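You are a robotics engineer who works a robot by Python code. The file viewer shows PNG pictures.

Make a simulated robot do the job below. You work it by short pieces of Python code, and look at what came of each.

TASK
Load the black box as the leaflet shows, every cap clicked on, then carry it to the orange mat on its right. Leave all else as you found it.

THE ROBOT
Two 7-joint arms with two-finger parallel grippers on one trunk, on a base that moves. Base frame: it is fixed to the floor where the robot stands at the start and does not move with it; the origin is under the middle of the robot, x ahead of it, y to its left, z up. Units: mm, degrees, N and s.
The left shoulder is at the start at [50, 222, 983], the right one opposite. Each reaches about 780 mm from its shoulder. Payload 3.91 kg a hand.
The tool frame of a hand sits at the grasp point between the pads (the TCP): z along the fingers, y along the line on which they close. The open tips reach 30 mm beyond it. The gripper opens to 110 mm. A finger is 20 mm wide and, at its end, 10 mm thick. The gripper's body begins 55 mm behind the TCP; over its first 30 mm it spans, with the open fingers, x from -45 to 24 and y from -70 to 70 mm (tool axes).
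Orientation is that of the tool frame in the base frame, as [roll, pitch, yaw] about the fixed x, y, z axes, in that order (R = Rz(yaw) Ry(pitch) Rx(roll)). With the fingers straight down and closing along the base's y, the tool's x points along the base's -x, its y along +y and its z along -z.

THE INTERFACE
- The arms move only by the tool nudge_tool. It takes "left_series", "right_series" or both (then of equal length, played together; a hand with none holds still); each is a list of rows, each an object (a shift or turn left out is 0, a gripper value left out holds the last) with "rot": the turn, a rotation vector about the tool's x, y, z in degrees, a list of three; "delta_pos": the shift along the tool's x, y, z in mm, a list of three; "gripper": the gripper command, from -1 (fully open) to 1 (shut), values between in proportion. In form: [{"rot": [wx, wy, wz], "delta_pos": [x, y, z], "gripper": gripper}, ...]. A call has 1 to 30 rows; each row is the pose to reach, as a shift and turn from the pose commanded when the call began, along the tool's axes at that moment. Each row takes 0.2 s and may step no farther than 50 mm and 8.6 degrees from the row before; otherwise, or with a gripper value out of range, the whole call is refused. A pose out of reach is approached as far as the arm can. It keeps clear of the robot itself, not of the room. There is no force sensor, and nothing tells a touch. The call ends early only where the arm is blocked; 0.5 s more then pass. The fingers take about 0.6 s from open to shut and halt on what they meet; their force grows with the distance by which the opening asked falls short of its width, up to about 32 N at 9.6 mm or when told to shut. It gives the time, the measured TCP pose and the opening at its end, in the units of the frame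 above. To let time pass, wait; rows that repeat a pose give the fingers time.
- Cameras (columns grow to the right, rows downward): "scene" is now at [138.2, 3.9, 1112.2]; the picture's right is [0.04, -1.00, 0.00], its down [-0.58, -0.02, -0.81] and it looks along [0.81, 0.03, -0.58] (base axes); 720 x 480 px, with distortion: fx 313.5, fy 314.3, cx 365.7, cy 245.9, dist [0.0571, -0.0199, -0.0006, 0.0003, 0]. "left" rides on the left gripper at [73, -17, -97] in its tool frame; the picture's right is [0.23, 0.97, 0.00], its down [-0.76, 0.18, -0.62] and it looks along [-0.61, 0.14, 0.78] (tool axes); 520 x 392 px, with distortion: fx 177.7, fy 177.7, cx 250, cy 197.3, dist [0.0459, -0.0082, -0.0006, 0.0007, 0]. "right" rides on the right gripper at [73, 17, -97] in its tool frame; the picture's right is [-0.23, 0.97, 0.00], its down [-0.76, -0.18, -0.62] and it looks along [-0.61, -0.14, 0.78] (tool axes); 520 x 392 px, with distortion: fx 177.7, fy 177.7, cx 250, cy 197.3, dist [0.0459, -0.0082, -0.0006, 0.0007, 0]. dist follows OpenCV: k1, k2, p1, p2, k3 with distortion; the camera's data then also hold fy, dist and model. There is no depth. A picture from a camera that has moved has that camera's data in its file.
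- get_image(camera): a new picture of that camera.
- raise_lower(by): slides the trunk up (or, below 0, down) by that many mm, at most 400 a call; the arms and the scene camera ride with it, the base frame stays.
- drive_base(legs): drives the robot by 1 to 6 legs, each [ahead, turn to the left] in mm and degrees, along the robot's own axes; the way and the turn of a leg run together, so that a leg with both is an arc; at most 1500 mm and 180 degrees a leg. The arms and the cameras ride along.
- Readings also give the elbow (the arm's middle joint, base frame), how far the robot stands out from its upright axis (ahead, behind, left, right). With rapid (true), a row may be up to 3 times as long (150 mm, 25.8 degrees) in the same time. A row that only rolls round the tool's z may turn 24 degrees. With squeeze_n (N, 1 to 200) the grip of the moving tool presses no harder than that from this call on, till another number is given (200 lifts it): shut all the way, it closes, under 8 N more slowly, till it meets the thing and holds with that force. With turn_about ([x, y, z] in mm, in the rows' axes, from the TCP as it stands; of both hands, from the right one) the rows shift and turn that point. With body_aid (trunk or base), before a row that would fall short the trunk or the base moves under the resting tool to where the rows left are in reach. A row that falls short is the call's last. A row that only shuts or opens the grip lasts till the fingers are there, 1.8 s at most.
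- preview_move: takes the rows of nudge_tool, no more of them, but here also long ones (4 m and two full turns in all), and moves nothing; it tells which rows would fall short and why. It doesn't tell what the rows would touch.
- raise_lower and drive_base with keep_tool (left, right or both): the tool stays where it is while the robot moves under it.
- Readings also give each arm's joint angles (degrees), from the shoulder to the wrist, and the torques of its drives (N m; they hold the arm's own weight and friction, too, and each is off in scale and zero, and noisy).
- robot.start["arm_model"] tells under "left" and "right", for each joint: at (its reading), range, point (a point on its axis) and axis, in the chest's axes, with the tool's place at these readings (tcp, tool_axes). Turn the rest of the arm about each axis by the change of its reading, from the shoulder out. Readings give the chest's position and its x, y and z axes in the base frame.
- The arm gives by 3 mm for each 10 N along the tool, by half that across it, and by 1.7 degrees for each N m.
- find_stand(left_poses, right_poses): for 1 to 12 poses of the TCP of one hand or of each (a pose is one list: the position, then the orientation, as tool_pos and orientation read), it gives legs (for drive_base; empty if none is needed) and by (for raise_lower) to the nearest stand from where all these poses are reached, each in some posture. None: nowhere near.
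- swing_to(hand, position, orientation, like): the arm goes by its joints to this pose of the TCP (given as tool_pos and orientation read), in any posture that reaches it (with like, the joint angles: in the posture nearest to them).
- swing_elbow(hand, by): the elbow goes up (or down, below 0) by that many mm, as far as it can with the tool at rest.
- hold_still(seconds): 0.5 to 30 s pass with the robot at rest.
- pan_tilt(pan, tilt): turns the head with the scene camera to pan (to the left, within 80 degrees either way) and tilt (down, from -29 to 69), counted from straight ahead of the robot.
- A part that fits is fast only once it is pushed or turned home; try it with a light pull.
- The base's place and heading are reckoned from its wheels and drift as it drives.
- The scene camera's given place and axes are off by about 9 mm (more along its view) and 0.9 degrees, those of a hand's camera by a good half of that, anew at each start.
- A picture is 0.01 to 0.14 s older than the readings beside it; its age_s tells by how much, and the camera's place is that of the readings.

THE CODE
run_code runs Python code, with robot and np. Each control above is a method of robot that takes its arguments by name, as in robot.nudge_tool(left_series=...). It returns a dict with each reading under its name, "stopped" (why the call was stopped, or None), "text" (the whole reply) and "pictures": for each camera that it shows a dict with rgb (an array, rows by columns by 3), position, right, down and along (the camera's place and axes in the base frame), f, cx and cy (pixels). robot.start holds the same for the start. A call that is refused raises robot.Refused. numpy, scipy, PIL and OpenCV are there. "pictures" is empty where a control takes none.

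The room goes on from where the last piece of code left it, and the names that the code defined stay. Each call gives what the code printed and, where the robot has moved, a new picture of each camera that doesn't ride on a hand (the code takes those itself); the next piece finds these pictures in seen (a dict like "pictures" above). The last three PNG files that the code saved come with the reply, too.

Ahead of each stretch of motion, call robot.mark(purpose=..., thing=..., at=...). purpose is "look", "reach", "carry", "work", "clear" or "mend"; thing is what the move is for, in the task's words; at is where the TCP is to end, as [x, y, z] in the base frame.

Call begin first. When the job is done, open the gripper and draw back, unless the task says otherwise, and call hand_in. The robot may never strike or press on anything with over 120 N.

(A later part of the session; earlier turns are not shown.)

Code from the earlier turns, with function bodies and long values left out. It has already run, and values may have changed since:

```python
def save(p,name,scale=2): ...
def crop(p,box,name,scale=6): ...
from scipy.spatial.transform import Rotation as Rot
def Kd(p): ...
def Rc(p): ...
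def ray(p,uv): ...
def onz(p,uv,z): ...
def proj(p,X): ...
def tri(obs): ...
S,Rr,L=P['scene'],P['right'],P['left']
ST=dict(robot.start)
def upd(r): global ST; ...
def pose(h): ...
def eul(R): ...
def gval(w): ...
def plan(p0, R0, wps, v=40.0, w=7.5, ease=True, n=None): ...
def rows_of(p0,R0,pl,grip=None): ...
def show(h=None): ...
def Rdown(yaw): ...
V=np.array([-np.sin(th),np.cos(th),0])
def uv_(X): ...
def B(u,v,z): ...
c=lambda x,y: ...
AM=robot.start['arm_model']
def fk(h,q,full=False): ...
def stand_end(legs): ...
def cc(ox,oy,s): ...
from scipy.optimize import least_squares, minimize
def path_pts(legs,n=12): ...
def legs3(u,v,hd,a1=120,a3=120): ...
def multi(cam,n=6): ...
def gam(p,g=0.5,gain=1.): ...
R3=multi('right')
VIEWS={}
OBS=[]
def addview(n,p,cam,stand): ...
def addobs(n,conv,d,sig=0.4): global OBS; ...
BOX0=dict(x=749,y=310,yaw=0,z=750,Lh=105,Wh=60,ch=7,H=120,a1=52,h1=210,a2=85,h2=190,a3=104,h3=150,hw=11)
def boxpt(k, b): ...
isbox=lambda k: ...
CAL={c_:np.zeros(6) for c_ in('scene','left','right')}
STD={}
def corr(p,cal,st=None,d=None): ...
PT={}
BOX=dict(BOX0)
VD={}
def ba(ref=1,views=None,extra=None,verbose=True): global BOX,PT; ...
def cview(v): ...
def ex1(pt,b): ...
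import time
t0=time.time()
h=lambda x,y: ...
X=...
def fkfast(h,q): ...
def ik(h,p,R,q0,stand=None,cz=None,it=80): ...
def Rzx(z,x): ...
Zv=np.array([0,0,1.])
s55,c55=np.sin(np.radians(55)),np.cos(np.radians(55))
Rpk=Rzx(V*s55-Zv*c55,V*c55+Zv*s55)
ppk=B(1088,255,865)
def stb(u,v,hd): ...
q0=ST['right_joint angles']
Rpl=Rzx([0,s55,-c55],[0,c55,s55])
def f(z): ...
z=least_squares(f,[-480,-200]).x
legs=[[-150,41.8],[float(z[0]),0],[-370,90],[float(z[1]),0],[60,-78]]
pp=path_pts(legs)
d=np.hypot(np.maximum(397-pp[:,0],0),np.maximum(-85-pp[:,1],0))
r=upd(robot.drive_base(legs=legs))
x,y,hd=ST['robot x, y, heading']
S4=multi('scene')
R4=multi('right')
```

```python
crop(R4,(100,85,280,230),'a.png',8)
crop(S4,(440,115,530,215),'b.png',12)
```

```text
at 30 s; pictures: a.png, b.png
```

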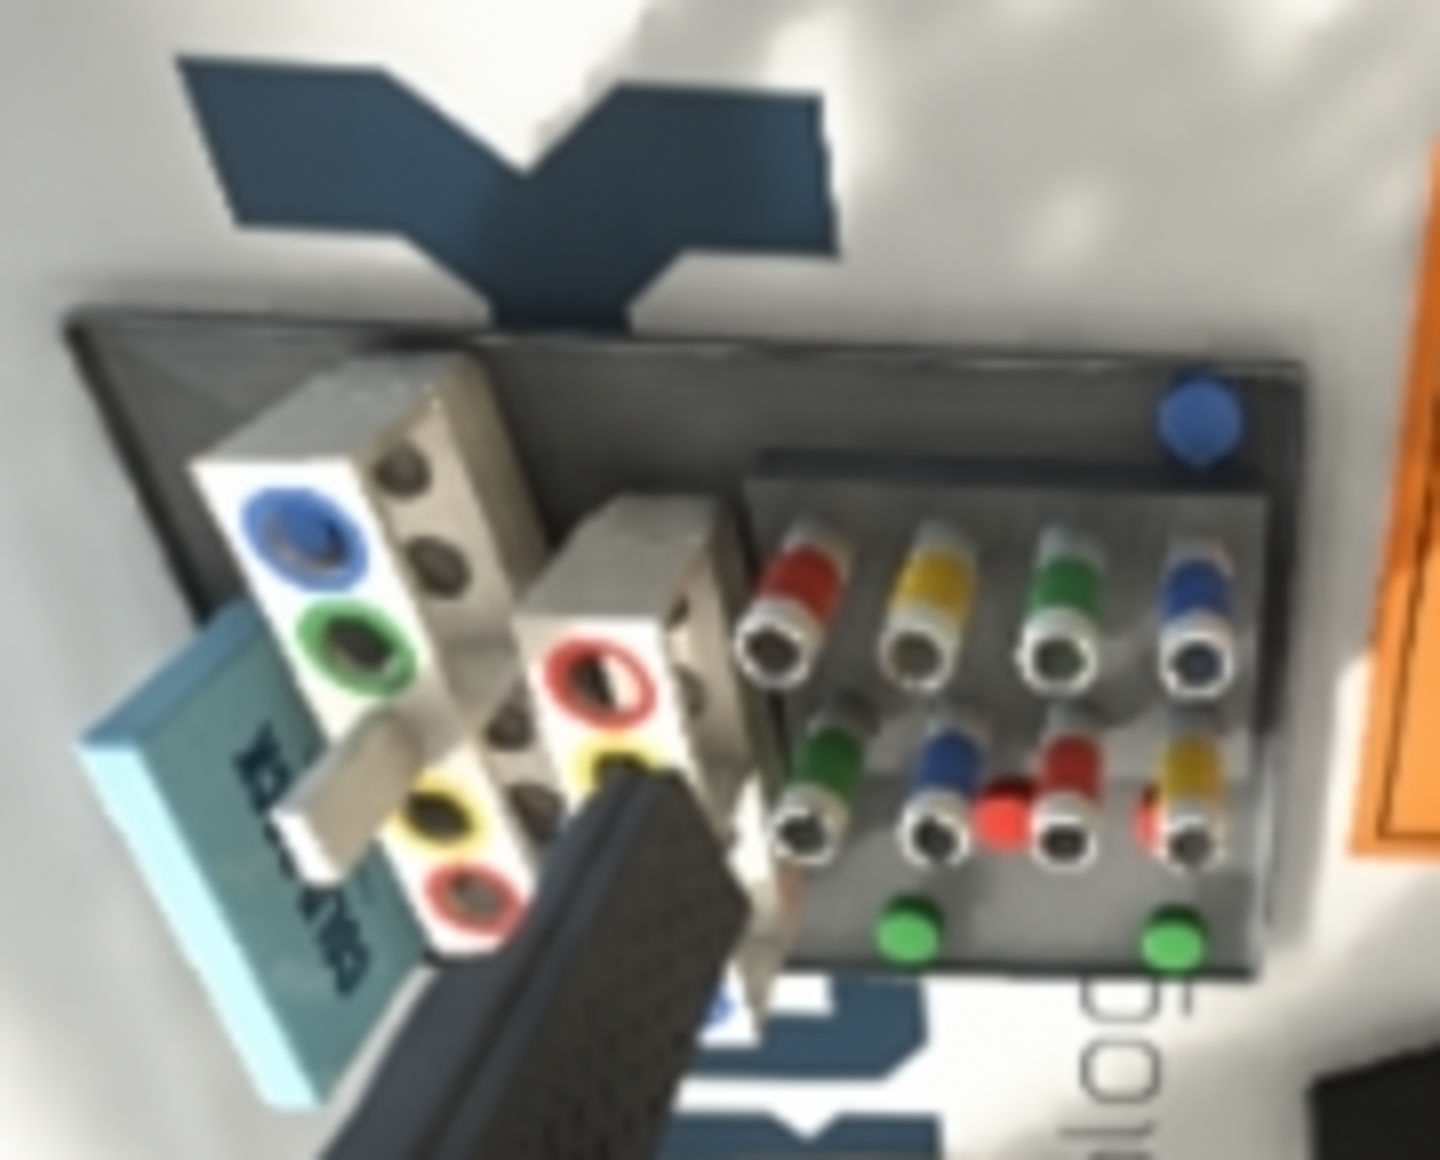

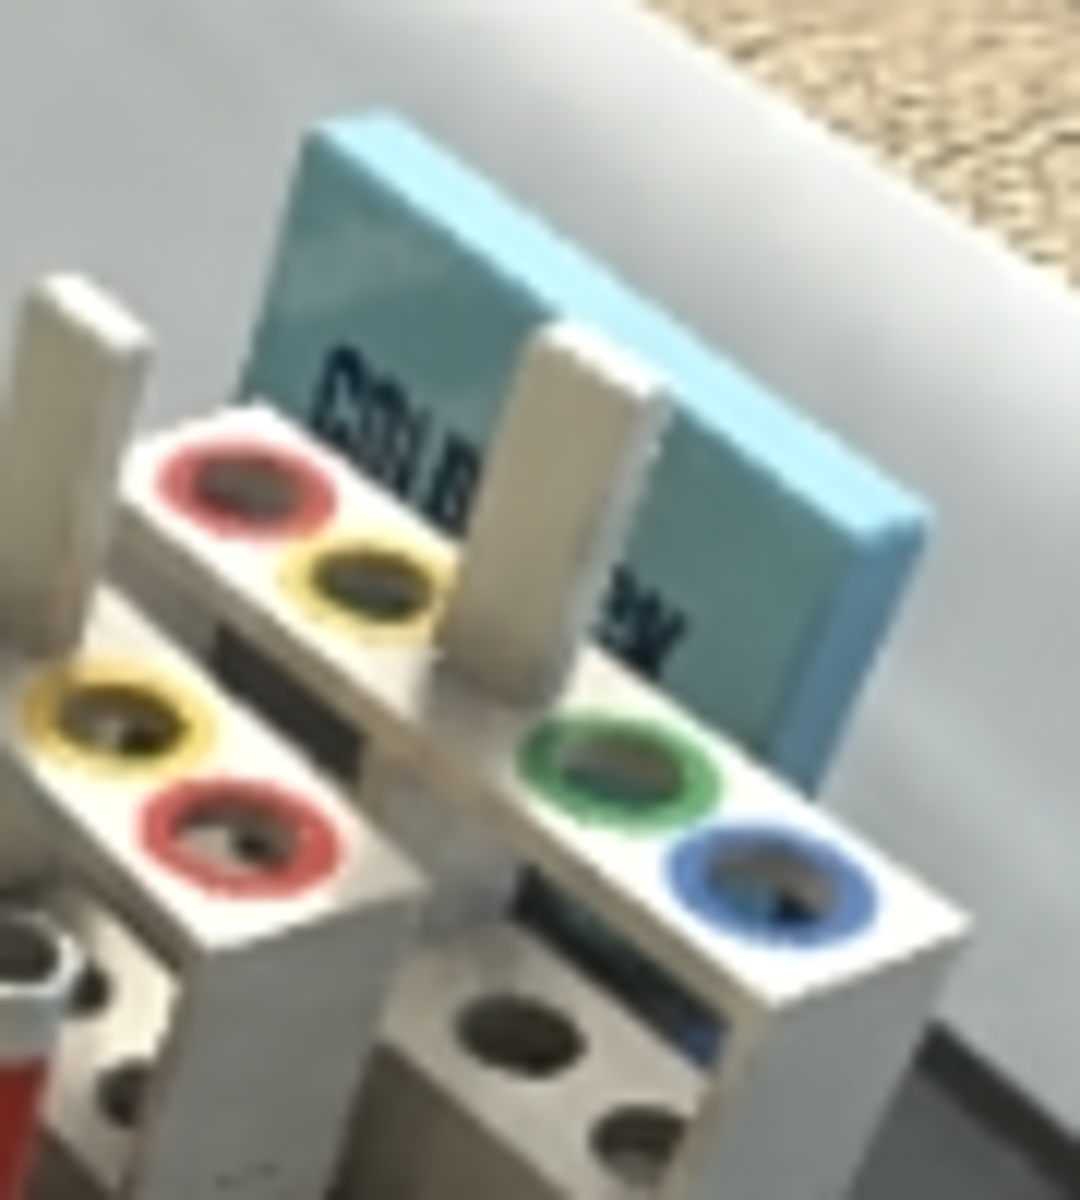

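```python
addview('S4',S4,'scene',2);addview('R4',R4,'right',2)
addobs('S4',cc(320,110,6.5),dict(post1=(829,199),post2=(1107,224),r1B=(685,268),r1Y=(845,423),r1R=(911,486),r2B=(1198,511),r2G=(1114,449),r2R=(912,294),r2Y=(980,349),tY1=(287,516),tR1=(416,481),tB1=(543,448),tG1=(664,416),tB2=(386,657),tG2=(523,620),tY2=(657,583),tR2=(787,547),cG1=(163,520),cG2=(451,451),cB1=(431,977),
  r1nL=(600,255),r1fL=(697,226),r1nR=(885,550),r1fR=(1008,513),r2nR=(1196,577),r2fR=(1306,531),r2fL=(917,250),blkNL=(196,678),blkNR=(335,918),X1=(838,997),X2=(927,1109),X3=(1427,922),X4=(1326,824),X5=(1141,953)),0.4)
addobs('S4',cc(440,115,12),dict(pkTLn=(305,132),pkTLf=(390,108),pkTRn=(855,545),pkTRf=(936,513)),0.5)
addobs('R4',cc(100,85,8),dict(post2=(306,847),r1R=(600,683),r2B=(305,538),r2G=(357,647),r2R=(476,897),r2Y=(441,815),tY1=(1192,845),tR1=(1063,840),tB1=(934,837),tG1=(802,831),tB2=(1195,662),tG2=(1057,657),tY2=(915,653),tR2=(774,650),cG1=(1173,944),cG2=(909,938),cB1=(1201,424),r1nR=(662,620),r1fR=(512,614),r2nR=(352,458),r2fR=(190,464),blkNR=(1268,495),X1=(840,258),X2=(820,95),X3=(175,56),X4=(238,224),X5=(525,175),pkTRn=(131,742),pkTRf=(74,745),pkTLn=(322,1106),pkTLf=(272,1106),matFL=(1353,855)),0.4)
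addobs('R4',cc(0,0,2),dict(matFR=(560,204),matNR=(715,208)),0.7)
addobs('S4',cc(0,0,1),dict(matFL=(321.5,213),matNL=(233,237),matNR=(256,356),matFR=(370.5,312.5)),0.8)
addobs('R3',cc(45,15,6),dict(X2=(18,362),X1=(168,447),X3=(16,765),X5=(97,620)),0.6)
addobs('S2',cc(320,150,7),dict(X1=(1005,810),X2=(1140,847),X3=(1209,592),X4=(1097,566),X5=(1112,692)),0.5)
addobs('S4',cc(195,75,9),dict(b_nLn=(133,462),b_nLe=(150,440),b_nRn=(535,738),b_nRe=(580,742),b_fRe=(948,578),b_fRf=(948,555),b_fLe=(490,320),g_nRn=(630,1100),g_nRe=(675,1110),g_fRe=(1000,940),h1Ln=(325,135),h1Lf=(368,118),h1Rn=(540,265),h1Rf=(595,243),h2Rn=(615,360),h2Rf=(667,342),h3Rn=(722,565),h3Rf=(778,545)),0.6)
def ex1(pt,b):
    r=[(pt[k][2]-b['z']-2)/1.5 for k in('matFL','matFR','matNL','matNR') if k in pt]+[(pt[k][2]-b['z'])/.5 for k in pt if k[0]=='X']
    for grp in (['tY1','tR1','tB1','tG1','tB2','tG2','tY2','tR2'],['r1B','r1G','r1Y','r1R','r2B','r2G','r2Y','r2R','r1nL','r1nR','r2nR','r1fL','r1fR','r2fR','r2fL'],['cG1','cG2','cR1','cR2','cB1'],['post1','post2'],['pkTLn','pkTLf','pkTRn','pkTRf']):
        z=np.array([pt[k][2] for k in grp if k in pt]); r+=list((z-z.mean())/.5) if len(z) else []
    return r
ba(ref=2,extra=ex1)
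for k in sorted(PT): print(k,uv_(PT[k]),PT[k])
print('blue2',uv_(onz(cview('S4'),cc(440,115,12)(705,1040),770)))
```

```text
cost 177.85960705908263 n 454
{'right': [1.15, -0.25, -1.27, 0.19, 0.52, -0.36], 'scene': [-4.88, 0.96, -5.88, 0.33, 0.99, -0.76]} {0: array([-10.7,  18.3,   1.2]), 1: array([-5.8, 16.1,  0.9])}
{'x': 730.8, 'y': 319.0, 'yaw': 0.7, 'z': 755.0, 'Lh': 106.9, 'Wh': 64.7, 'ch': 7.5, 'H': 120.2, 'a1': 51.2, 'h1': 205.7, 'a2': 78.1, 'h2': 190.8, 'a3': 103.7, 'h3': 146.9, 'hw': 8.0}
bad [('R3', 'blkNL', array([-2.6,  0.2])), ('R3', 'X5', array([-1.2,  0.5])), ('S1', 'b_nLn', array([1.3, 0.3])), ('S1', 'g_nRn', array([-0.5,  1.8])), ('S1', 'b_fRe', array([-1.5,  0.2])), ('S1', 'h1Ln', array([-2.1,  1.6])), ('S1', 'h1Rn', array([0.5, 1.3])), ('S2', 'g_nRn', array([-1.1,  1.1])), ('S2', 'h1Ln', array([2.1, 0. ])), ('S3', 'g_nLe', array([0.6, 1.8])), ('S3', 'g_nRn', array([-1.3,  0.1])), ('S4', 'g_nRn', array([2. , 2.2])), ('S4', 'g_nRe', array([1.2, 1.1])), ('S4', 'h1Ln', array([-1.3, -0.6]))]
X1 [845.5 122.1 754.7] [ 822.9 -229.5  754.7]
X2 [847.   72.7 754.7] [ 804.3 -275.3  754.7]
X3 [1048.9   77.9  754.9] [ 991.2 -352.   754.9]
X4 [1048.   126.5  755.1] [1009.9 -307.1  755.1]
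X5 [948.3 102.1 754.8] [ 908.8 -289.2  754.8]
blkNL [687.5 311.1 784.5] [754.6   7.2 784.5]
blkNR [691.3 185.9 787.4] [ 707.5 -108.8  787.4]
cB1 [716.5 164.7 771.5] [ 722.  -138.5  771.5]
cG1 [714.3 417.2 771. ] [821.9  93.4 771. ]
cG2 [839.8 417.7 771.2] [937.   43.3 771.2]
cR1 [719.7 347.  771.2] [798.5  27.1 771.2]
cR2 [792.5 349.  771.1] [865.9  -0.4 771.1]
matFL [635.  370.7 754.8] [730.6  82.9 754.8]
matFR [642.   71.3 756.3] [ 616.1 -193.9  756.3]
matNL [426.1 363.  755.8] [536.3 160.2 755.8]
matNR [433.6  66.1 756. ] [ 423.4 -114.5  756. ]
pkTLf [1085.8  439.   871. ] [1170.7  -36.5  871. ]
pkTLn [1065.2  439.6  870.4] [1152.1  -27.6  870.4]
pkTRf [1089.9  263.1  871.1] [1103.4 -199.1  871.1]
pkTRn [1071.6  262.   870.9] [1086.2 -192.8  870.9]
post1 [913.2 306.5 927.9] [959.2 -88.  927.9]
post2 [988.6 259.4 928.2] [1009.2 -161.6  928.2]
r1B [910.7 378.  863.1] [985.8 -21.7 863.1]
r1G [911.8 339.6 863.1] [971.3 -57.2 863.1]
r1R [916.  233.9 863. ] [ 932.5 -155.6  863. ]
r1Y [914.5 272.2 863. ] [ 946.6 -120.   863. ]
r1fL [931.4 404.5 863. ] [1015.4   -5.8  863. ]
r1fR [937.8 209.  863.2] [ 942.3 -187.2  863.2]
r1lB [912.5 377.5 799.7] [987.2 -22.8 799.7]
r1lG [912.5 340.4 801.6] [972.3 -56.8 801.6]
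r1nL [886.3 402.2 862.6] [973.2  10.4 862.6]
r1nR [892.2 209.4 863.1] [ 900.8 -168.5  863.1]
r2B [995.6 187.4 863.3] [ 986.6 -230.3  863.3]
r2G [991.3 225.3 863.3] [ 998.  -193.9  863.3]
r2R [980.4 330.6 863.3] [1030.5  -93.2  863.3]
r2Y [983.7 292.7 863.3] [1018.2 -129.2  863.3]
r2fL [1000.2  358.1  863.1] [1059.7  -76.   863.1]
r2fR [1020.5  164.9  863.7] [1000.3 -261.   863.7]
r2nR [974.8 161.2 863.2] [ 957.  -245.9  863.2]
tB1 [807.  288.6 868. ] [854.8 -61.6 868. ]
tB2 [715.2 211.2 867.9] [739.6 -95.4 867.9]
tG1 [853.9 289.8 868. ] [898.2 -79.5 868. ]
tG2 [762.2 212.4 867.9] [ 783.1 -113.2  867.9]
tR1 [760.1 287.8 867.9] [811.6 -43.4 867.9]
tR2 [856.  214.8 868.1] [ 869.9 -148.9  868.1]
tY1 [713.3 286.3 867.8] [768.2 -25.9 867.8]
tY2 [809.2 213.7 867.9] [ 826.6 -131.   867.9]
blue2 [1058.9  238.4  770. ]
at 30 s; pictures: none, as the robot has not moved
```

```python
crop(S,(300,90,540,300),'a.png',6)
Sc=corr(S,CAL['scene']); p0=np.array(robot.start['right_tool_pos']); R0=Rot.from_euler('xyz',robot.start['right_orientation'],degrees=True)
def ontoolx(uv,x):
    o,v=ray(Sc,uv); o=R0.inv().apply(o-p0); v=R0.inv().apply(v); return o+v*(x-o[0])/v[0]
for n,(q,x) in dict(tipin=((672,568),10),tipout=((656,566),10),step1=((650,518),10),step2=((638,502),10),up=((634,418),10),carr=((627,414),12),railL=((665,404),14),railR=((1000,418),14),railTL=((662,352),14),bodyL=((661,262),24),bodyBL=((663,345),24),bodyR=((1042,272),24),bodyBR=((1022,358),24),rtip=((945,579),10),rtipo=((965,575),10),rstep=((978,533),10),rstep2=((994,522),10),rup=((1022,435),10),camBot=((828,367),73),camL=((717,290),85),camTop=((765,188),90),camR=((874,225),85)).items():
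    print(n,ontoolx((q[0]/2-.5,q[1]/2-.5),x))
```

```text
tipin [10.  63.8 27.7]
tipout [10.  70.5 26.9]
step1 [10.  71.7  1.6]
step2 [10.  76.  -6.1]
up [ 10.   75.1 -43.1]
carr [ 12.   77.  -45.7]
railL [ 14.   63.2 -51.1]
railR [ 14.  -51.6 -49.9]
railTL [ 14.   63.4 -69.9]
bodyL [  24.    61.1 -100.9]
bodyBL [ 24.   61.6 -76.4]
bodyR [  24.   -46.1 -100.8]
bodyBR [ 24.  -48.1 -75.5]
rtip [ 10.  -50.8  27.9]
rtipo [ 10.  -58.4  25.2]
rstep [ 10.  -58.3   3. ]
rstep2 [ 10.  -63.   -2.7]
rup [ 10.  -62.7 -41.3]
camBot [ 73.   17.1 -92.1]
camL [  85.    42.2 -112.5]
camTop [  90.    33.9 -131.4]
camR [  85.    13.6 -125. ]
at 30 s; pictures: a.png
```

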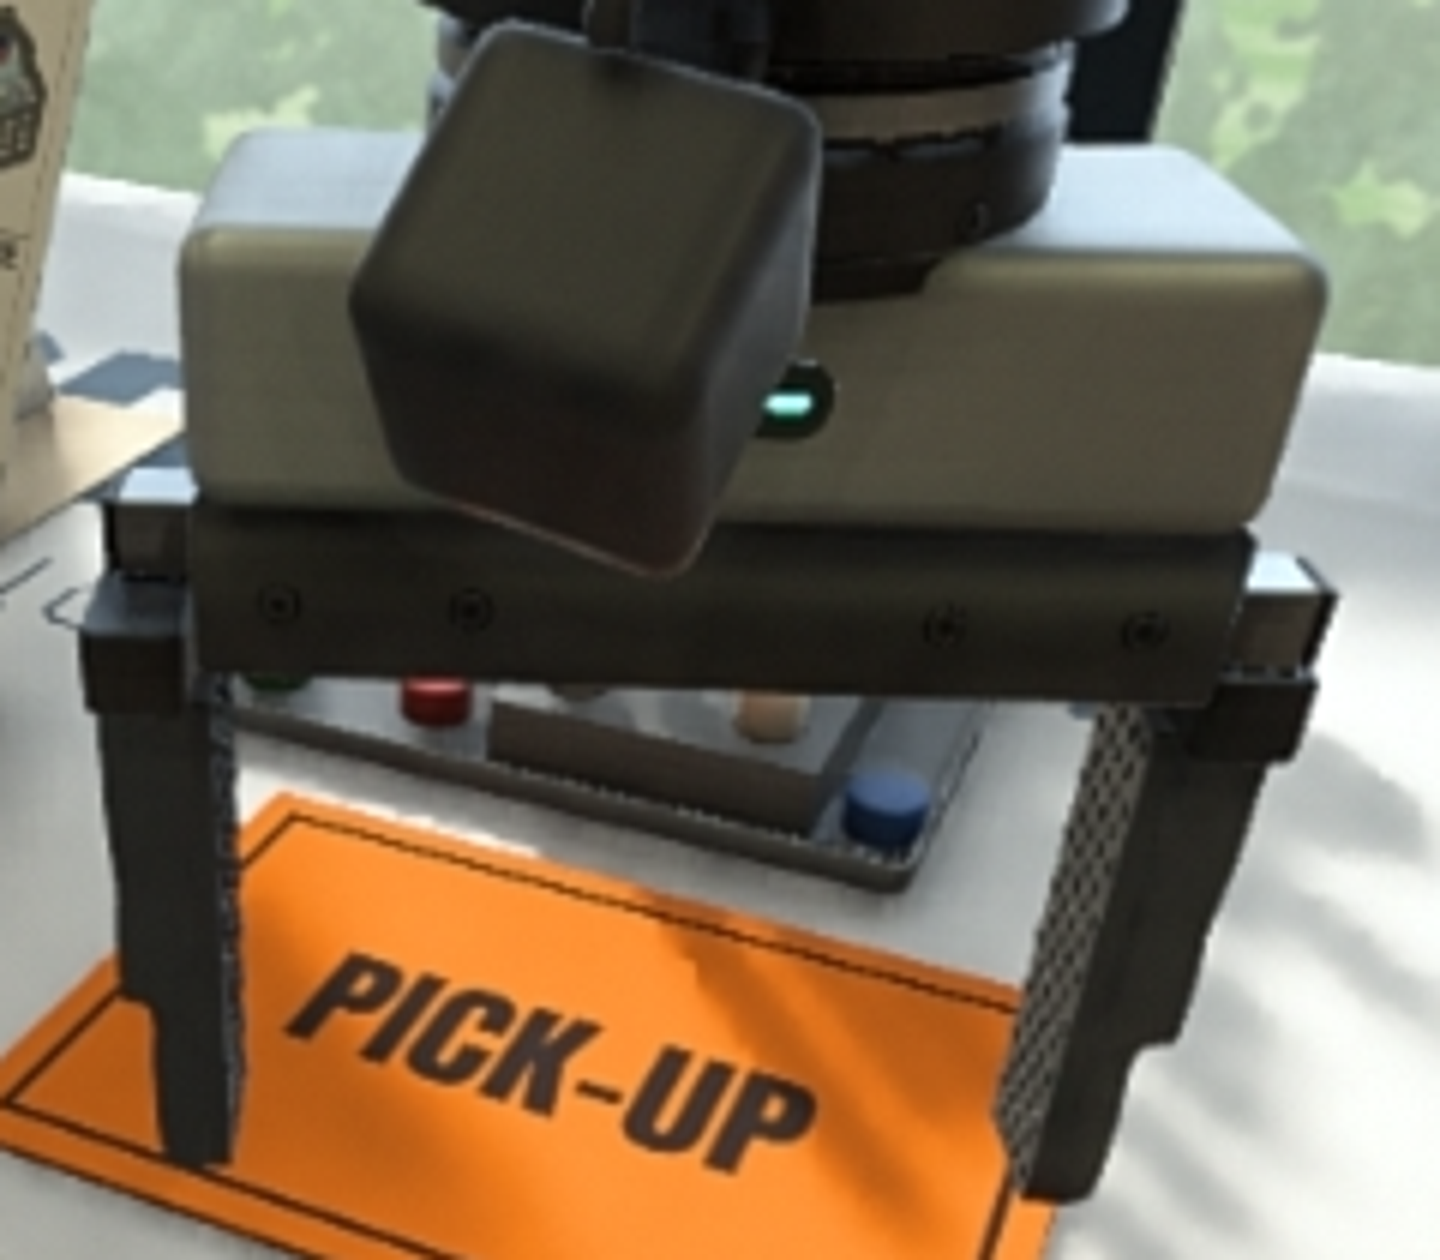

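```python
crop(gam(R4,0.6,1.3),(80,140,260,310),'a.png',7)
crop(gam(R4,0.6,1.3),(300,140,470,310),'b.png',7)
```

```text
at 30 s; pictures: a.png, b.png
```

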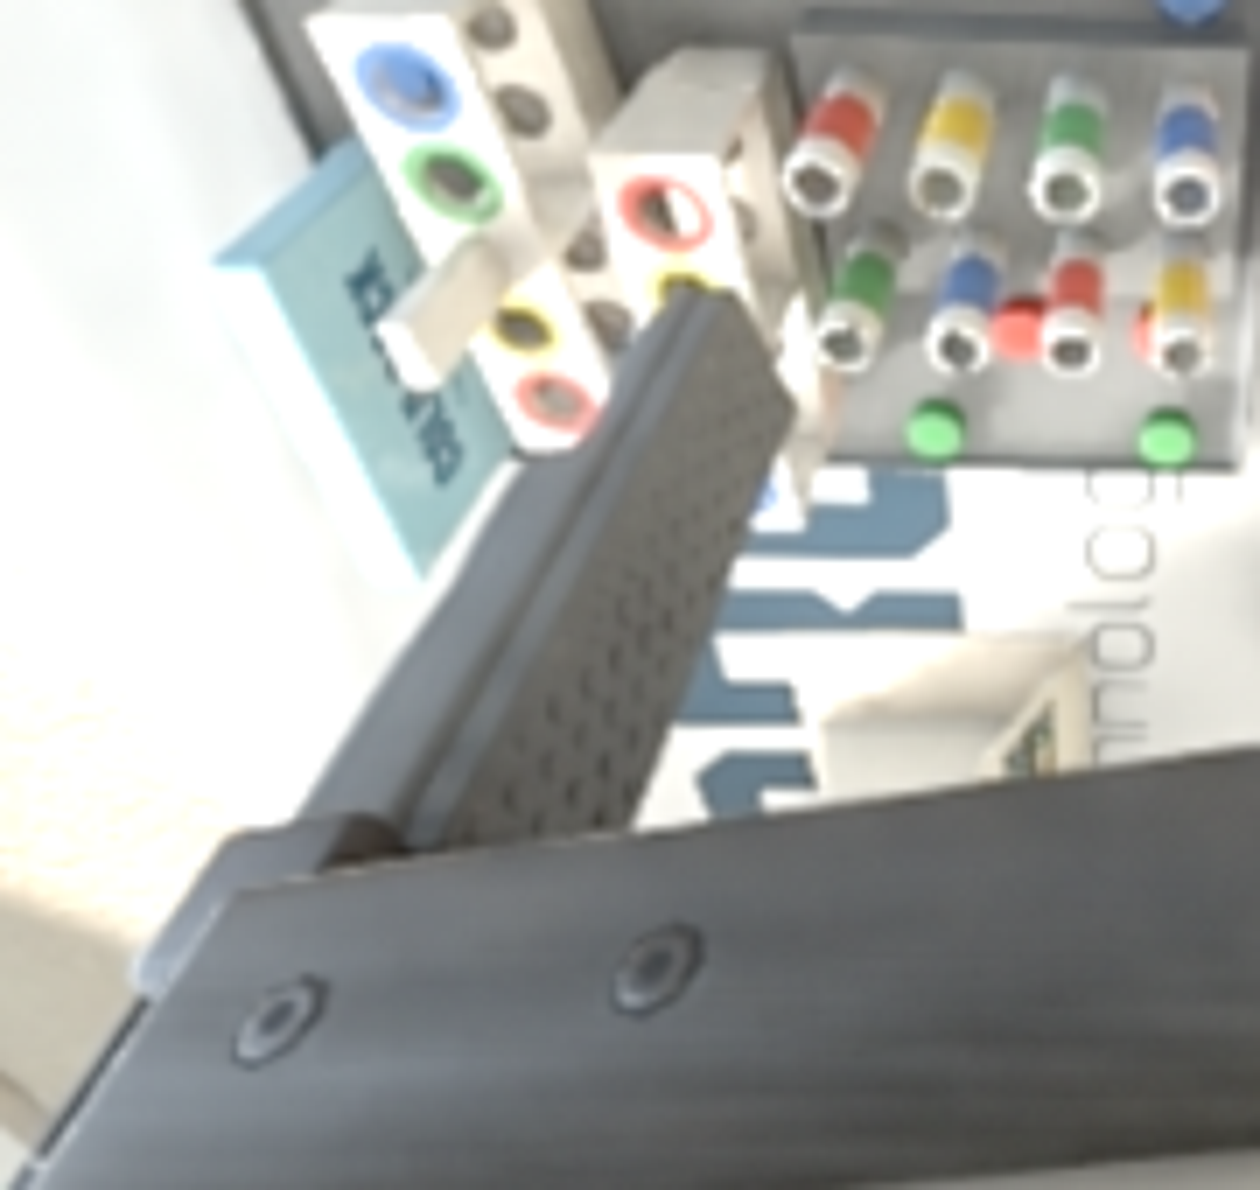

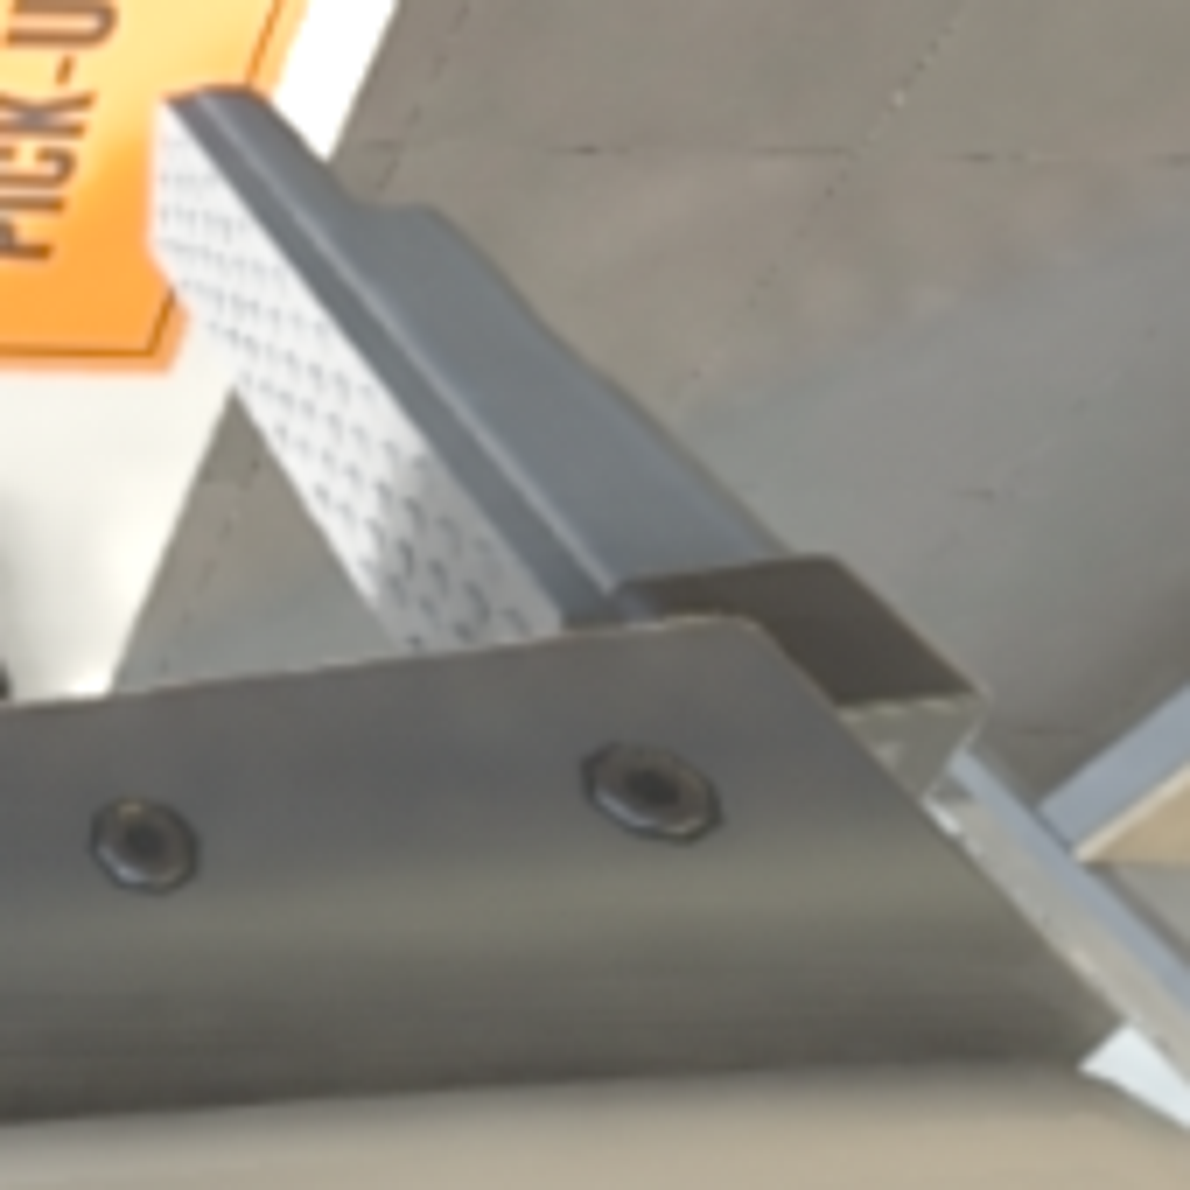

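```python
def intool(p,st,h='right'):
    p0=np.array(st[h+'_tool_pos']); R0=Rot.from_euler('xyz',st[h+'_orientation'],degrees=True).as_matrix()
    q=dict(p); R=R0.T@Rc(p); q.update(position=R0.T@(np.array(p['position'])-p0),right=R[:,0],down=R[:,1],along=R[:,2]); return q
for p,st in ((Rr,robot.start),(R3,R3['ST']),(R4,R4['ST'])):
    q=intool(p,st); print(np.round(q['position'],2).tolist(),np.round(Rc(q),4).tolist())
HE=intool(R4,R4['ST']); ST0=intool(S,robot.start)
ca,cb,cs=cc(80,140,7),cc(300,140,7),cc(300,90,6)
TO_h=np.array([ca(279,1019),ca(658,969),cb(146,843),cb(651,792),ca(725,292),ca(797,405),cb(163,100),cb(150,243)])
TO_s=np.array([cs(1143,633),cs(945,628),cs(470,610),cs(278,605),cs(1025,1196),cs(995,1112),cs(232,1160),cs(247,1085)])
def toolpts(t):
    xs,zs,y1,y2,pw,tz,hw=t
    return np.array([[xs,-y2,zs],[xs,-y1,zs],[xs,y1,zs],[xs,y2,zs],[pw,-hw,tz],[-pw,-hw,tz],[pw,hw,tz],[-pw,hw,tz]])
TP0=np.array([16,-62,27,48,10,30,55.]); TPs=np.array([5,5,5,5,.4,.4,.2])
def toolres(cal_h,cal_s,t,d):
    X=toolpts(t)
    e1=(proj(corr(HE,cal_h),X)-TO_h)/np.array([.25]*4+[.5]*4)[:,None]
    e2=(proj(corr(ST0,cal_s,None,d),X)-TO_s)/np.array([.3]*4+[1.2]*4)[:,None]
    return np.r_[e1.ravel(),e2.ravel(),(t-TP0)/TPs,d/np.array([.7,.7,.7,.15,.15,.15])]
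f=lambda x:np.r_[toolres(x[:6],x[6:12],x[12:19],x[19:]),x[:6]/[3,3,4,.35,.35,.35],x[6:12]/[5,5,7,.55,.55,.55]]
s=least_squares(f,np.r_[np.zeros(12),TP0,np.zeros(6)]); print(s.cost,np.round(s.x,2).tolist()); print(s.fun[:32])
```

```text
[74.17, 19.03, -97.11] [[-0.23, -0.7587, -0.6095], [0.9732, -0.1789, -0.1446], [0.0007, -0.6264, 0.7795]]
[72.04, 17.97, -98.67] [[-0.228, -0.7612, -0.6071], [0.9737, -0.1783, -0.1422], [-0.0, -0.6235, 0.7818]]
[72.68, 14.94, -97.97] [[-0.2265, -0.7616, -0.6071], [0.974, -0.1774, -0.1409], [-0.0004, -0.6233, 0.782]]
18.463843877802226 [-1.6, -4.93, 1.52, 0.31, 0.83, -0.63, 4.07, 2.51, -4.65, 0.28, 0.34, -0.9, 20.87, -61.06, 25.4, 46.22, 9.17, 29.92, 55.04, 0.06, -0.08, 0.01, 0.07, -0.02, -0.02]
[ 0.8  0.7 -0.8 -0.1 -0.6  0.4  0.3 -0.7  1.4 -1.6 -0.9  0.5 -0.5 -0.5  1.3  0.8  0.3 -0.1 -0.1 -0.6 -0.   1.  -0.1 -0.1 -0.4  0.  -0.3 -0.2  0.3
  0.2  0.1 -0.8]
at 30 s; pictures: none, as the robot has not moved
```

```python
def mkHE(sg):
    al=np.array([-0.607,-0.1415*sg,0.782]); al/=np.linalg.norm(al); ri=np.array([-0.1415*sg,0.607,0]); ri/=np.linalg.norm(ri)
    q={k:Rr[k] for k in('f','fy','cx','cy','dist')}; q.update(position=np.array([73.,17*sg,-97]),right=ri,down=np.cross(al,ri),along=al); return q
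HE=mkHE(1); HEL=mkHE(-1)
def toolof(p,he=None):
    he=he or HE; R=Rc(p)@Rc(he).T; return np.array(p['position'])-R@he['position'],Rot.from_matrix(R)
r=robot.get_image(camera='right'); print(r['right_tool_pos'],r['right_orientation']); t=toolof(r['pictures']['right']); print(t[0],np.round(eul(t[1]),2).tolist())
X,A,_,_=fkfast('right',r['right_joint angles']); print(np.array(r['chest axes']).T@X+r['chest position'])
t=toolof(Rr); print(t[0],np.round(eul(t[1]),2).tolist())
ST0=intool(S,{'right_tool_pos':t[0],'right_orientation':eul(t[1])})
TP=TP0.copy(); TD=np.zeros(6)
import inspect
def ba(ref=1,views=None,extra=None,verbose=True,nit=12):
    global PT,BOX,TP,TD
    from scipy.sparse import lil_matrix
    obs=[o for o in OBS if views is None or o[0] in views]
    vs=sorted({o[0] for o in obs}); cams=['scene','right']; sts=sorted({VIEWS[v]['stand'] for v in vs}-{ref})
    names=sorted({o[1] for o in obs if not isbox(o[1])}); names=[k for k in names if sum(o[1]==k for o in obs)>=2]
    obs=[o for o in obs if isbox(o[1]) or o[1] in names]
    for k in names:
        if k not in PT: PT[k]=tri([(cview(o[0]),o[2]) for o in obs if o[1]==k])[0]
    bk=list(BOX0)
    x0=np.concatenate([CAL[c_] for c_ in cams]+[TP,TD]+[STD.get(s,np.zeros(3)) for s in sts]+[VD.get(v,np.zeros(6)) for v in vs]+[[BOX[k] for k in bk]]+[PT[k] for k in names])
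    def un(x):
        i=0;cal={};sd={};vd={};pt={}
        for c_ in cams: cal[c_]=x[i:i+6];i+=6
        tp=x[i:i+7];td=x[i+7:i+13];i+=13
        for s in sts: sd[s]=x[i:i+3];i+=3
        for v in vs: vd[v]=x[i:i+6];i+=6
        b=dict(zip(bk,x[i:i+len(bk)]));i+=len(bk)
        for k in names: pt[k]=x[i:i+3];i+=3
        return cal,sd,vd,b,pt,tp,td
    byv={v:[o for o in obs if o[0]==v] for v in vs}; UV={v:np.array([o[2] for o in byv[v]]) for v in vs}; SG={v:np.array([o[3] for o in byv[v]])[:,None] for v in vs}
    bnames={o[1] for o in obs if isbox(o[1])}; cache={}
    def res(x,det=False):
        cal,sd,vd,b,pt,tp,td=un(x); r=[];D=[]
        kb=tuple(b.values())
        if kb not in cache: cache[kb]={k:boxpt(k,b) for k in bnames}
        bp=cache[kb]
        for v in vs:
            W=VIEWS[v]; X=np.array([bp[o[1]] if o[1] in bnames else pt[o[1]] for o in byv[v]]); s_=sd.get(W['stand'])
            key=(v,cal[W['cam']].tobytes(),None if s_ is None else s_.tobytes(),vd[v].tobytes(),X.tobytes())
            if key not in cache: cache[key]=proj(corr(W['p'],cal[W['cam']],s_,vd[v]),X)-UV[v]
            e=cache[key]
            if det: D+=[(v,o[1],ee) for o,ee in zip(byv[v],e)]
            e=(e/SG[v]).ravel(); r.append(np.sign(e)*np.sqrt(8*(np.sqrt(1+e*e/4)-1)))
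            r.append(vd[v]/np.array([.6,.6,.6,.1,.1,.1]))
        for c_ in cams: r.append(cal[c_]/(np.array([5,5,7,.55,.55,.55]) if c_=='scene' else np.array([3,3,4,.35,.35,.35])))
        for s in sts: r.append(sd[s]/np.array([30,30,3]))
        r.append(np.array([(b[k]-BOX0[k])/50 for k in bk]))
        key=x[:25].tobytes()
        if key not in cache: cache[key]=toolres(cal['right'],cal['scene'],tp,td)
        r.append(cache[key])
        if extra: r.append(np.array(extra(pt,b)))
        return D if det else np.concatenate(r)
    x=x0.copy(); r0=res(x); lam=1e-6
    for it in range(nit):
        J=np.array([(res(x+1e-4*e)-r0)/1e-4 for e in np.eye(len(x))]).T; H=J.T@J
        for k in range(8):
            dx=-np.linalg.solve(H+lam*np.diag(np.diag(H)),J.T@r0); r1=res(x+dx)
            if r1@r1<r0@r0: break
            lam*=10
        done=r0@r0-r1@r1<0.02
        if r1@r1<r0@r0: x=x+dx;r0=r1;lam=max(1e-8,lam/10)
        cache.clear()
        if done: break
    cal,sd,vd,b,pt,TP,TD=un(x); CAL.update(cal);STD.update(sd);STD[ref]=np.zeros(3);VD.update(vd);BOX=b;PT.update(pt)
    if verbose:
        print('cost',r0@r0/2,'n',len(r0)-len(x0),'it',it); print({k:np.round(v,2).tolist() for k,v in cal.items()},sd,'tool',TP)
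        print('sd',np.round(np.sqrt(np.diag(np.linalg.inv(H)))[:12],2).tolist())
        print({k:round(float(v),1) for k,v in b.items()})
        print('bad',[(v,k,e) for v,k,e in res(x,True) if np.linalg.norm(e)>1.5])
t0=time.time(); ba(ref=2,extra=ex1); print(time.time()-t0)
for k in sorted(PT):
    if k[:2] in('pk','po','r2','cG','tY'): print(k,uv_(PT[k]),PT[k])
print({k:np.round(v,2).tolist() for k,v in VD.items()})
```

```text
Traceback (most recent call last):
  File "code22", line 8, in <module>
    r=robot.get_image(camera='right'); print(r['right_tool_pos'],r['right_orientation']); t=toolof(r['pictures']['right']); print(t[0],np.round(eul(t[1]),2).tolist())
                                             ~^^^^^^^^^^^^^^^^^^
KeyError: 'right_tool_pos'
at 30 s; pictures: none, as the robot has not moved
```

```python
t=toolof(R4); print(t[0],np.round(eul(t[1]),2).tolist(),ST['right_tool_pos'])
X,A,_,_=fkfast('right',ST['right_joint angles']); print(np.array(ST['chest axes']).T@X+ST['chest position'])
t=toolof(Rr); print(t[0],np.round(eul(t[1]),2).tolist())
ST0=intool(S,{'right_tool_pos':t[0],'right_orientation':eul(t[1])})
TP=TP0.copy(); TD=np.zeros(6)
def ba(ref=1,views=None,extra=None,verbose=True,nit=12):
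    global PT,BOX,TP,TD
    obs=[o for o in OBS if views is None or o[0] in views]
    vs=sorted({o[0] for o in obs}); cams=['scene','right']; sts=sorted({VIEWS[v]['stand'] for v in vs}-{ref})
    names=sorted({o[1] for o in obs if not isbox(o[1])}); names=[k for k in names if sum(o[1]==k for o in obs)>=2]
    obs=[o for o in obs if isbox(o[1]) or o[1] in names]
    for k in names:
        if k not in PT: PT[k]=tri([(cview(o[0]),o[2]) for o in obs if o[1]==k])[0]
    bk=list(BOX0)
    x0=np.concatenate([CAL[c_] for c_ in cams]+[TP,TD]+[STD.get(s,np.zeros(3)) for s in sts]+[VD.get(v,np.zeros(6)) for v in vs]+[[BOX[k] for k in bk]]+[PT[k] for k in names])
    def un(x):
        i=0;cal={};sd={};vd={};pt={}
        for c_ in cams: cal[c_]=x[i:i+6];i+=6
        tp=x[i:i+7];td=x[i+7:i+13];i+=13
        for s in sts: sd[s]=x[i:i+3];i+=3
        for v in vs: vd[v]=x[i:i+6];i+=6
        b=dict(zip(bk,x[i:i+len(bk)]));i+=len(bk)
        for k in names: pt[k]=x[i:i+3];i+=3
        return cal,sd,vd,b,pt,tp,td
    byv={v:[o for o in obs if o[0]==v] for v in vs}; UV={v:np.array([o[2] for o in byv[v]]) for v in vs}; SG={v:np.array([o[3] for o in byv[v]])[:,None] for v in vs}
    bnames={o[1] for o in obs if isbox(o[1])}; cache={}
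    def res(x,det=False):
        cal,sd,vd,b,pt,tp,td=un(x); r=[];D=[]
        kb=tuple(b.values())
        if kb not in cache: cache[kb]={k:boxpt(k,b) for k in bnames}
        bp=cache[kb]
        for v in vs:
            if not byv[v]: continue
            W=VIEWS[v]; X=np.array([bp[o[1]] if o[1] in bnames else pt[o[1]] for o in byv[v]]); s_=sd.get(W['stand'])
            key=(v,cal[W['cam']].tobytes(),None if s_ is None else s_.tobytes(),vd[v].tobytes(),X.tobytes())
            if key not in cache: cache[key]=proj(corr(W['p'],cal[W['cam']],s_,vd[v]),X)-UV[v]
            e=cache[key]
            if det: D+=[(v,o[1],ee) for o,ee in zip(byv[v],e)]
            e=(e/SG[v]).ravel(); r.append(np.sign(e)*np.sqrt(8*(np.sqrt(1+e*e/4)-1)))
        for v in vs: r.append(vd[v]/np.array([.6,.6,.6,.1,.1,.1]))
        for c_ in cams: r.append(cal[c_]/(np.array([5,5,7,.55,.55,.55]) if c_=='scene' else np.array([3,3,4,.35,.35,.35])))
        for s in sts: r.append(sd[s]/np.array([30,30,3]))
        r.append(np.array([(b[k]-BOX0[k])/50 for k in bk]))
        key=x[:25].tobytes()
        if key not in cache: cache[key]=toolres(cal['right'],cal['scene'],tp,td)
        r.append(cache[key])
        if extra: r.append(np.array(extra(pt,b)))
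        return D if det else np.concatenate(r)
    x=x0.copy(); r0=res(x); lam=1e-6
    for it in range(nit):
        J=np.array([(res(x+1e-4*e)-r0)/1e-4 for e in np.eye(len(x))]).T; H=J.T@J
        for k in range(8):
            dx=-np.linalg.solve(H+lam*np.diag(np.diag(H)),J.T@r0); r1=res(x+dx)
            if r1@r1<r0@r0: break
            lam*=10
        done=r0@r0-r1@r1<0.02
        if r1@r1<r0@r0: x=x+dx;r0=r1;lam=max(1e-8,lam/10)
        cache.clear()
        if done: break
    cal,sd,vd,b,pt,TP,TD=un(x); CAL.update(cal);STD.update(sd);STD[ref]=np.zeros(3);VD.update(vd);BOX=b;PT.update(pt)
    if verbose:
        print('cost',r0@r0/2,'n',len(r0)-len(x0),'it',it); print({k:np.round(v,2).tolist() for k,v in cal.items()},sd,'tool',TP)
        print('sd',np.round(np.sqrt(np.diag(np.linalg.inv(H)))[:12],2).tolist())
        print({k:round(float(v),1) for k,v in b.items()})
        print('bad',[(v,k,e) for v,k,e in res(x,True) if np.linalg.norm(e)>1.5])
t0=time.time(); ba(ref=2,extra=ex1); print(time.time()-t0)
for k in sorted(PT):
    if k[:2] in('pk','po','r2','cG','tY'): print(k,uv_(PT[k]),PT[k])
print({k:np.round(v,2).tolist() for k,v in VD.items()})
```

```text
[ 687.9 -242.5 1191.9] [179.88, 0.0, -97.77] [685.9, -242.6, 1190.9]
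[ 686.4 -243.1 1191. ]
[340.  -25.2 963.7] [179.99, 0.01, -179.97]
cost 196.0148547316255 n 486 it 2
{'scene': [1.14, 3.69, -4.24, 0.26, 0.66, -1.01], 'right': [-3.63, -3.89, 1.31, 0.23, 0.88, -0.64]} {0: array([-11.2,  18.6,   1.2]), 1: array([-5.8, 19.2,  0.9])} tool [ 21.2 -61.1  25.3  46.    9.2  29.9  55. ]
sd [0.91, 0.94, 1.25, 0.08, 0.12, 0.1, 0.25, 0.41, 0.73, 0.11, 0.1, 0.07]
{'x': 729.6, 'y': 318.8, 'yaw': 1.1, 'z': 749.1, 'Lh': 107.3, 'Wh': 64.9, 'ch': 7.6, 'H': 120.9, 'a1': 51.4, 'h1': 206.8, 'a2': 78.3, 'h2': 191.8, 'a3': 104.1, 'h3': 147.7, 'hw': 8.0}
bad [('R3', 'blkNL', array([-2.6,  0.2])), ('S1', 'g_nRn', array([-0.4,  2. ])), ('S1', 'h1Ln', array([-2.2,  1.6])), ('S2', 'g_nRn', array([-1. ,  1.1])), ('S2', 'h1Ln', array([ 2.1, -0. ])), ('S3', 'g_nLe', array([0.6, 1.7])), ('S4', 'g_nRn', array([2.1, 2.3])), ('S4', 'g_nRe', array([1.4, 1.2]))]
1.7456543445587158
cG1 [715.  417.2 765.2] [822.5  93.2 765.2]
cG2 [840.8 418.7 765.3] [938.3  43.8 765.3]
pkTLf [1087.6  441.8  865. ] [1173.4  -34.6  865. ]
pkTLn [1066.9  442.3  864.5] [1154.7  -25.9  864.5]
pkTRf [1092.9  265.4  865.2] [1107.1 -198.2  865.2]
pkTRn [1074.6  264.2  865. ] [1089.8 -192.   865. ]
post1 [915.4 307.6 922.4] [961.7 -87.9 922.4]
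post2 [991.3 261.  922.7] [1012.3 -161.3  922.7]
r2B [998.9 188.8 857.5] [ 990.1 -230.3  857.5]
r2G [994.4 226.8 857.5] [1001.3 -193.8  857.5]
r2R [982.6 332.3 857.5] [1033.2  -92.5  857.5]
r2Y [986.2 294.3 857.5] [1021.  -128.7  857.5]
r2fL [1002.3  360.   857.3] [1062.3  -75.1  857.3]
r2fR [1024.1  166.4  857.9] [1004.1 -261.   857.9]
r2nR [978.3 162.3 857.5] [ 960.6 -246.2  857.5]
tY1 [715.1 285.9 862.4] [769.6 -27.  862.4]
tY2 [811.7 213.8 862.4] [ 828.9 -132.   862.4]
{'R0': [0.31, -0.09, 0.2, -0.03, -0.06, 0.0], 'R3': [-0.06, -0.13, -0.24, -0.1, 0.01, 0.04], 'S1': [-0.29, 0.14, -0.27, -0.1, -0.02, -0.02], 'S2': [-0.03, -0.04, -0.12, -0.03, -0.01, 0.02], 'S3': [0.06, 0.14, 0.16, 0.06, 0.03, -0.02], 'R4': [-0.22, -0.07, 0.6, 0.02, 0.04, -0.01], 'S4': [0.23, 0.05, -0.34, 0.01, 0.05, 0.0]}
at 30 s; pictures: none, as the robot has not moved
```

```python
def gboxes(w,xm=-45):
    b={}
    for s in(1,-1):
        sg='+' if s>0 else '-'
        f=lambda a,c:(min(s*a,s*c),max(s*a,s*c))
        b['tip'+sg]=[(-10,10),f(w/2,w/2+10),(0,30)]; b['fin'+sg]=[(-10,10),f(w/2,w/2+15),(-45,0)]; b['car'+sg]=[(-12,12),f(w/2,w/2+17),(-55,-45)]
    Y=max(58,w/2+15)
    b['rail']=[(xm,24),(-Y,Y),(-72,-54)]; b['body']=[(xm,24),(-58,58),(-101,-72)]; b['wrist']=[(-45,45),(-45,45),(-200,-101)]; b['cam']=[(58,100),(-2,42),(-135,-91)]
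    return {k:np.array(v,float) for k,v in b.items()}
def sdbox(X,b):
    c=b.mean(1);hh=(b[:,1]-b[:,0])/2; q=np.abs(X-c)-hh
    return np.linalg.norm(np.maximum(q,0),axis=1)+np.minimum(q.max(1),0)
def clear(p,R,w,cloud,xm=-45,top=3):
    out=[]
    for n,X in cloud.items():
        Xl=R.inv().apply(X-p)
        for k,b in gboxes(w,xm).items(): out.append((round(float(sdbox(Xl,b).min()),1),k,n))
    return sorted(out)[:top]
def seg(a,b,st=2): a=np.array(a,float);b=np.array(b,float); return np.linspace(a,b,int(np.linalg.norm(b-a)/st)+2)
def boxcloud_local(b):
    prof=[(-b['a3'],b['H']-20),(-b['a3'],b['h3']),(-b['a2'],b['h2']),(-b['a1'],b['h1']),(b['a1'],b['h1']),(b['a2'],b['h2']),(b['a3'],b['h3']),(b['a3'],b['H']-20)]
    H=np.vstack([seg([x,*prof[i]],[x,*prof[i+1]])*[1,k,1]-[0,0,dz] for i in range(7) for x in(-b['hw'],0,b['hw']) for k,dz in((1,0),(.965,4))])
    rim=[]
    for ins in(0,3):
        W,L_,ch=b['Wh']-ins,b['Lh']-ins,b['ch']; o=[(W,L_-ch),(W-ch,L_),(-W+ch,L_),(-W,L_-ch),(-W,-L_+ch),(-W+ch,-L_),(W-ch,-L_),(W,-L_+ch)]
        rim+=[seg([*o[i],z],[*o[(i+1)%8],z]) for i in range(8) for z in(b['H'],b['H']-8,b['H']-16)]
    return dict(handle=H,rim=np.vstack(rim))
BL=boxcloud_local(BOX)
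# grip on the pack, in the pack's frame (x across, y along to the left, z up from its bottom)
def packgrip(phi,s,z):
    sp,cp=np.sin(np.radians(phi)),np.cos(np.radians(phi)); R=Rzx([0,sp,-cp],[0,cp,sp]); return np.array([0,-s,z])-R.apply([0,0,30]),R
for phi,s,z in[(50,50,93),(55,46,95),(52,49,94)]:
    pg,Rg=packgrip(phi,s,z)
    for tilt,d in[(6,23),(6,25),(0,36)]:
        Rp=Rot.from_euler('y',-tilt,degrees=True); o=np.array([-d,0,3+10*np.sin(np.radians(tilt))])
        print(phi,s,z,tilt,d,clear(o+Rp.apply(pg),Rp*Rg,20,BL,top=4))
    print('straddle',clear(np.array([0,0,3])+pg,Rg,80,BL),clear(np.array([0,0,3])+pg,Rg,20,BL))
```

```text
50 50 93 6 23 [(0.2, 'fin-', 'rim'), (2.9, 'fin+', 'handle'), (3.8, 'car+', 'handle'), (6.5, 'tip-', 'rim')]
50 50 93 6 25 [(-0.5, 'fin-', 'rim'), (4.5, 'tip-', 'rim'), (4.9, 'fin+', 'handle'), (5.6, 'car+', 'handle')]
50 50 93 0 36 [(0.9, 'fin-', 'rim'), (1.0, 'car+', 'handle'), (3.0, 'fin+', 'handle'), (5.9, 'fin+', 'rim')]
straddle [(4.6, 'fin+', 'rim'), (4.6, 'fin-', 'rim'), (6.0, 'rail', 'handle')] [(2.0, 'car+', 'handle'), (2.0, 'car-', 'handle'), (2.0, 'fin+', 'handle')]
55 46 95 6 23 [(0.1, 'fin-', 'rim'), (2.8, 'fin+', 'handle'), (3.0, 'car+', 'handle'), (6.0, 'fin+', 'rim')]
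55 46 95 6 25 [(-0.6, 'fin-', 'rim'), (4.5, 'tip-', 'rim'), (4.7, 'fin+', 'handle'), (5.0, 'car+', 'handle')]
55 46 95 0 36 [(0.9, 'fin-', 'rim'), (1.0, 'car+', 'handle'), (3.0, 'fin+', 'handle'), (4.7, 'fin+', 'rim')]
straddle [(3.8, 'fin+', 'rim'), (3.8, 'fin-', 'rim'), (6.5, 'rail', 'handle')] [(2.0, 'car+', 'handle'), (2.0, 'car-', 'handle'), (2.0, 'fin+', 'handle')]
52 49 94 6 23 [(0.2, 'fin-', 'rim'), (2.8, 'fin+', 'handle'), (3.8, 'car+', 'handle'), (6.4, 'fin+', 'rim')]
52 49 94 6 25 [(-0.5, 'fin-', 'rim'), (4.5, 'tip-', 'rim'), (4.8, 'fin+', 'handle'), (5.5, 'car+', 'handle')]
52 49 94 0 36 [(0.9, 'fin-', 'rim'), (1.0, 'car+', 'handle'), (3.0, 'fin+', 'handle'), (5.3, 'fin+', 'rim')]
straddle [(4.1, 'fin+', 'rim'), (4.1, 'fin-', 'rim'), (6.9, 'rail', 'handle')] [(2.0, 'car+', 'handle'), (2.0, 'car-', 'handle'), (2.0, 'fin+', 'handle')]
at 30 s; pictures: none, as the robot has not moved
```

```python
Sc=corr(ST0,CAL['scene'],None,TD)
def ontoolx(p,uv,x):
    o,v=ray(p,uv); return o+v*(x-o[0])/v[0]
for n,(q,x) in dict(tipin=((232,1160),9),tipout=((166,1158),9),step1=((152,1015),9),step2=((122,992),9),up=((100,715),9),carr=((88,710),12),railL=((200,678),21),railR=((1213,703),21),railTL=((190,505),21),rtip=((1025,1196),9),rtipo=((1098,1195),9),rstep=((1140,1055),9),rstep2=((1178,1038),9),rup=((1265,765),9),rcar=((1297,758),12)).items():
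    print(n,ontoolx(Sc,cs(*q),x),end='; ')
print()
def overlap(phi,s,z):
    pg,Rg=packgrip(phi,s,z); g=np.array([[x,0,zz] for x in np.arange(-9.5,10,1) for zz in np.arange(-44.5,30,1)]); X=pg+Rg.apply(g); m=(X[:,2]<110)&(X[:,1]>-87)
    c=X[m].mean(0); return int(m.sum()),round(-c[1]),round(np.linalg.norm(X[m]-c,axis=1).mean(),1)
res=[]
for phi in(35,42,50,58):
  for s in range(40,72,5):
    for z in(92,96,100):
      pg,Rg=packgrip(phi,s,z); ov=overlap(phi,s,z)
      if ov[0]<380: continue
      best=None
      for d in (21,22.5,24,25.5):
        Rp=Rot.from_euler('y',-6,degrees=True); o=np.array([-d,0,4]); cl=clear(o+Rp.apply(pg),Rp*Rg,20,BL,top=2)
        if best is None or cl[0][0]>best[0][0][0]: best=(cl,d)
      res.append((best[0][0][0],phi,s,z,ov,best))
for x in sorted(res,key=lambda a:-a[0])[:14]: print(x)
```

```text
tipin [ 9.  55.  29.8]; tipout [ 9.  64.3 29.9]; step1 [ 9.  64.9  4.7]; step2 [ 9.  68.7  1. ]; up [  9.   68.7 -40.2]; carr [ 12.   69.5 -42.4]; railL [ 21.   54.8 -51.9]; railR [ 21.  -55.4 -53.1]; railTL [ 21.   55.  -71.9]; rtip [  9.  -55.7  30. ]; rtipo [  9.  -65.4  29.2]; rstep [  9.  -65.1   4.5]; rstep2 [  9.  -69.2   1.4]; rup [  9.  -68.8 -39.1]; rcar [ 12.  -70.6 -41.8]; 
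(2.0, 35, 60, 92, (440, 67, np.float64(8.3)), ([(2.0, 'fin-', 'rim'), (3.4, 'fin+', 'handle')], 22.5))
(2.0, 42, 55, 92, (484, 64, np.float64(8.9)), ([(2.0, 'fin-', 'rim'), (3.0, 'fin+', 'handle')], 22.5))
(2.0, 50, 45, 92, (560, 57, np.float64(9.9)), ([(2.0, 'fin-', 'rim'), (2.1, 'car+', 'handle')], 22.5))
(2.0, 50, 45, 96, (436, 55, np.float64(8.7)), ([(2.0, 'fin-', 'rim'), (2.5, 'car+', 'handle')], 22.5))
(2.0, 50, 50, 96, (436, 60, np.float64(8.7)), ([(2.0, 'fin-', 'rim'), (2.8, 'fin+', 'handle')], 22.5))
(1.3, 35, 65, 92, (434, 72, np.float64(8.2)), ([(1.3, 'fin+', 'handle'), (2.1, 'fin-', 'rim')], 21))
(1.2, 42, 50, 92, (484, 59, np.float64(8.9)), ([(1.2, 'rail', 'handle'), (2.0, 'fin-', 'rim')], 22.5))
(0.9, 42, 60, 92, (480, 69, np.float64(8.8)), ([(0.9, 'fin+', 'handle'), (1.0, 'fin-', 'rim')], 21))
(0.9, 50, 50, 92, (560, 62, np.float64(9.9)), ([(0.9, 'fin+', 'handle'), (0.9, 'fin-', 'rim')], 21))
(0.8, 50, 55, 96, (436, 65, np.float64(8.7)), ([(0.8, 'fin-', 'rim'), (0.9, 'fin+', 'handle')], 21))
(0.7, 50, 40, 96, (436, 50, np.float64(8.7)), ([(0.7, 'rail', 'handle'), (1.9, 'car+', 'handle')], 22.5))
(0.7, 58, 40, 96, (528, 54, np.float64(10.1)), ([(0.7, 'fin-', 'rim'), (1.7, 'car+', 'handle')], 22.5))
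(-0.3, 35, 55, 92, (440, 62, np.float64(8.3)), ([(-0.3, 'rail', 'handle'), (2.0, 'fin-', 'rim')], 22.5))
(-0.3, 35, 70, 92, (395, 76, np.float64(7.6)), ([(-0.3, 'fin-', 'rim'), (0.5, 'fin+', 'handle')], 21))
at 30 s; pictures: none, as the robot has not moved
```

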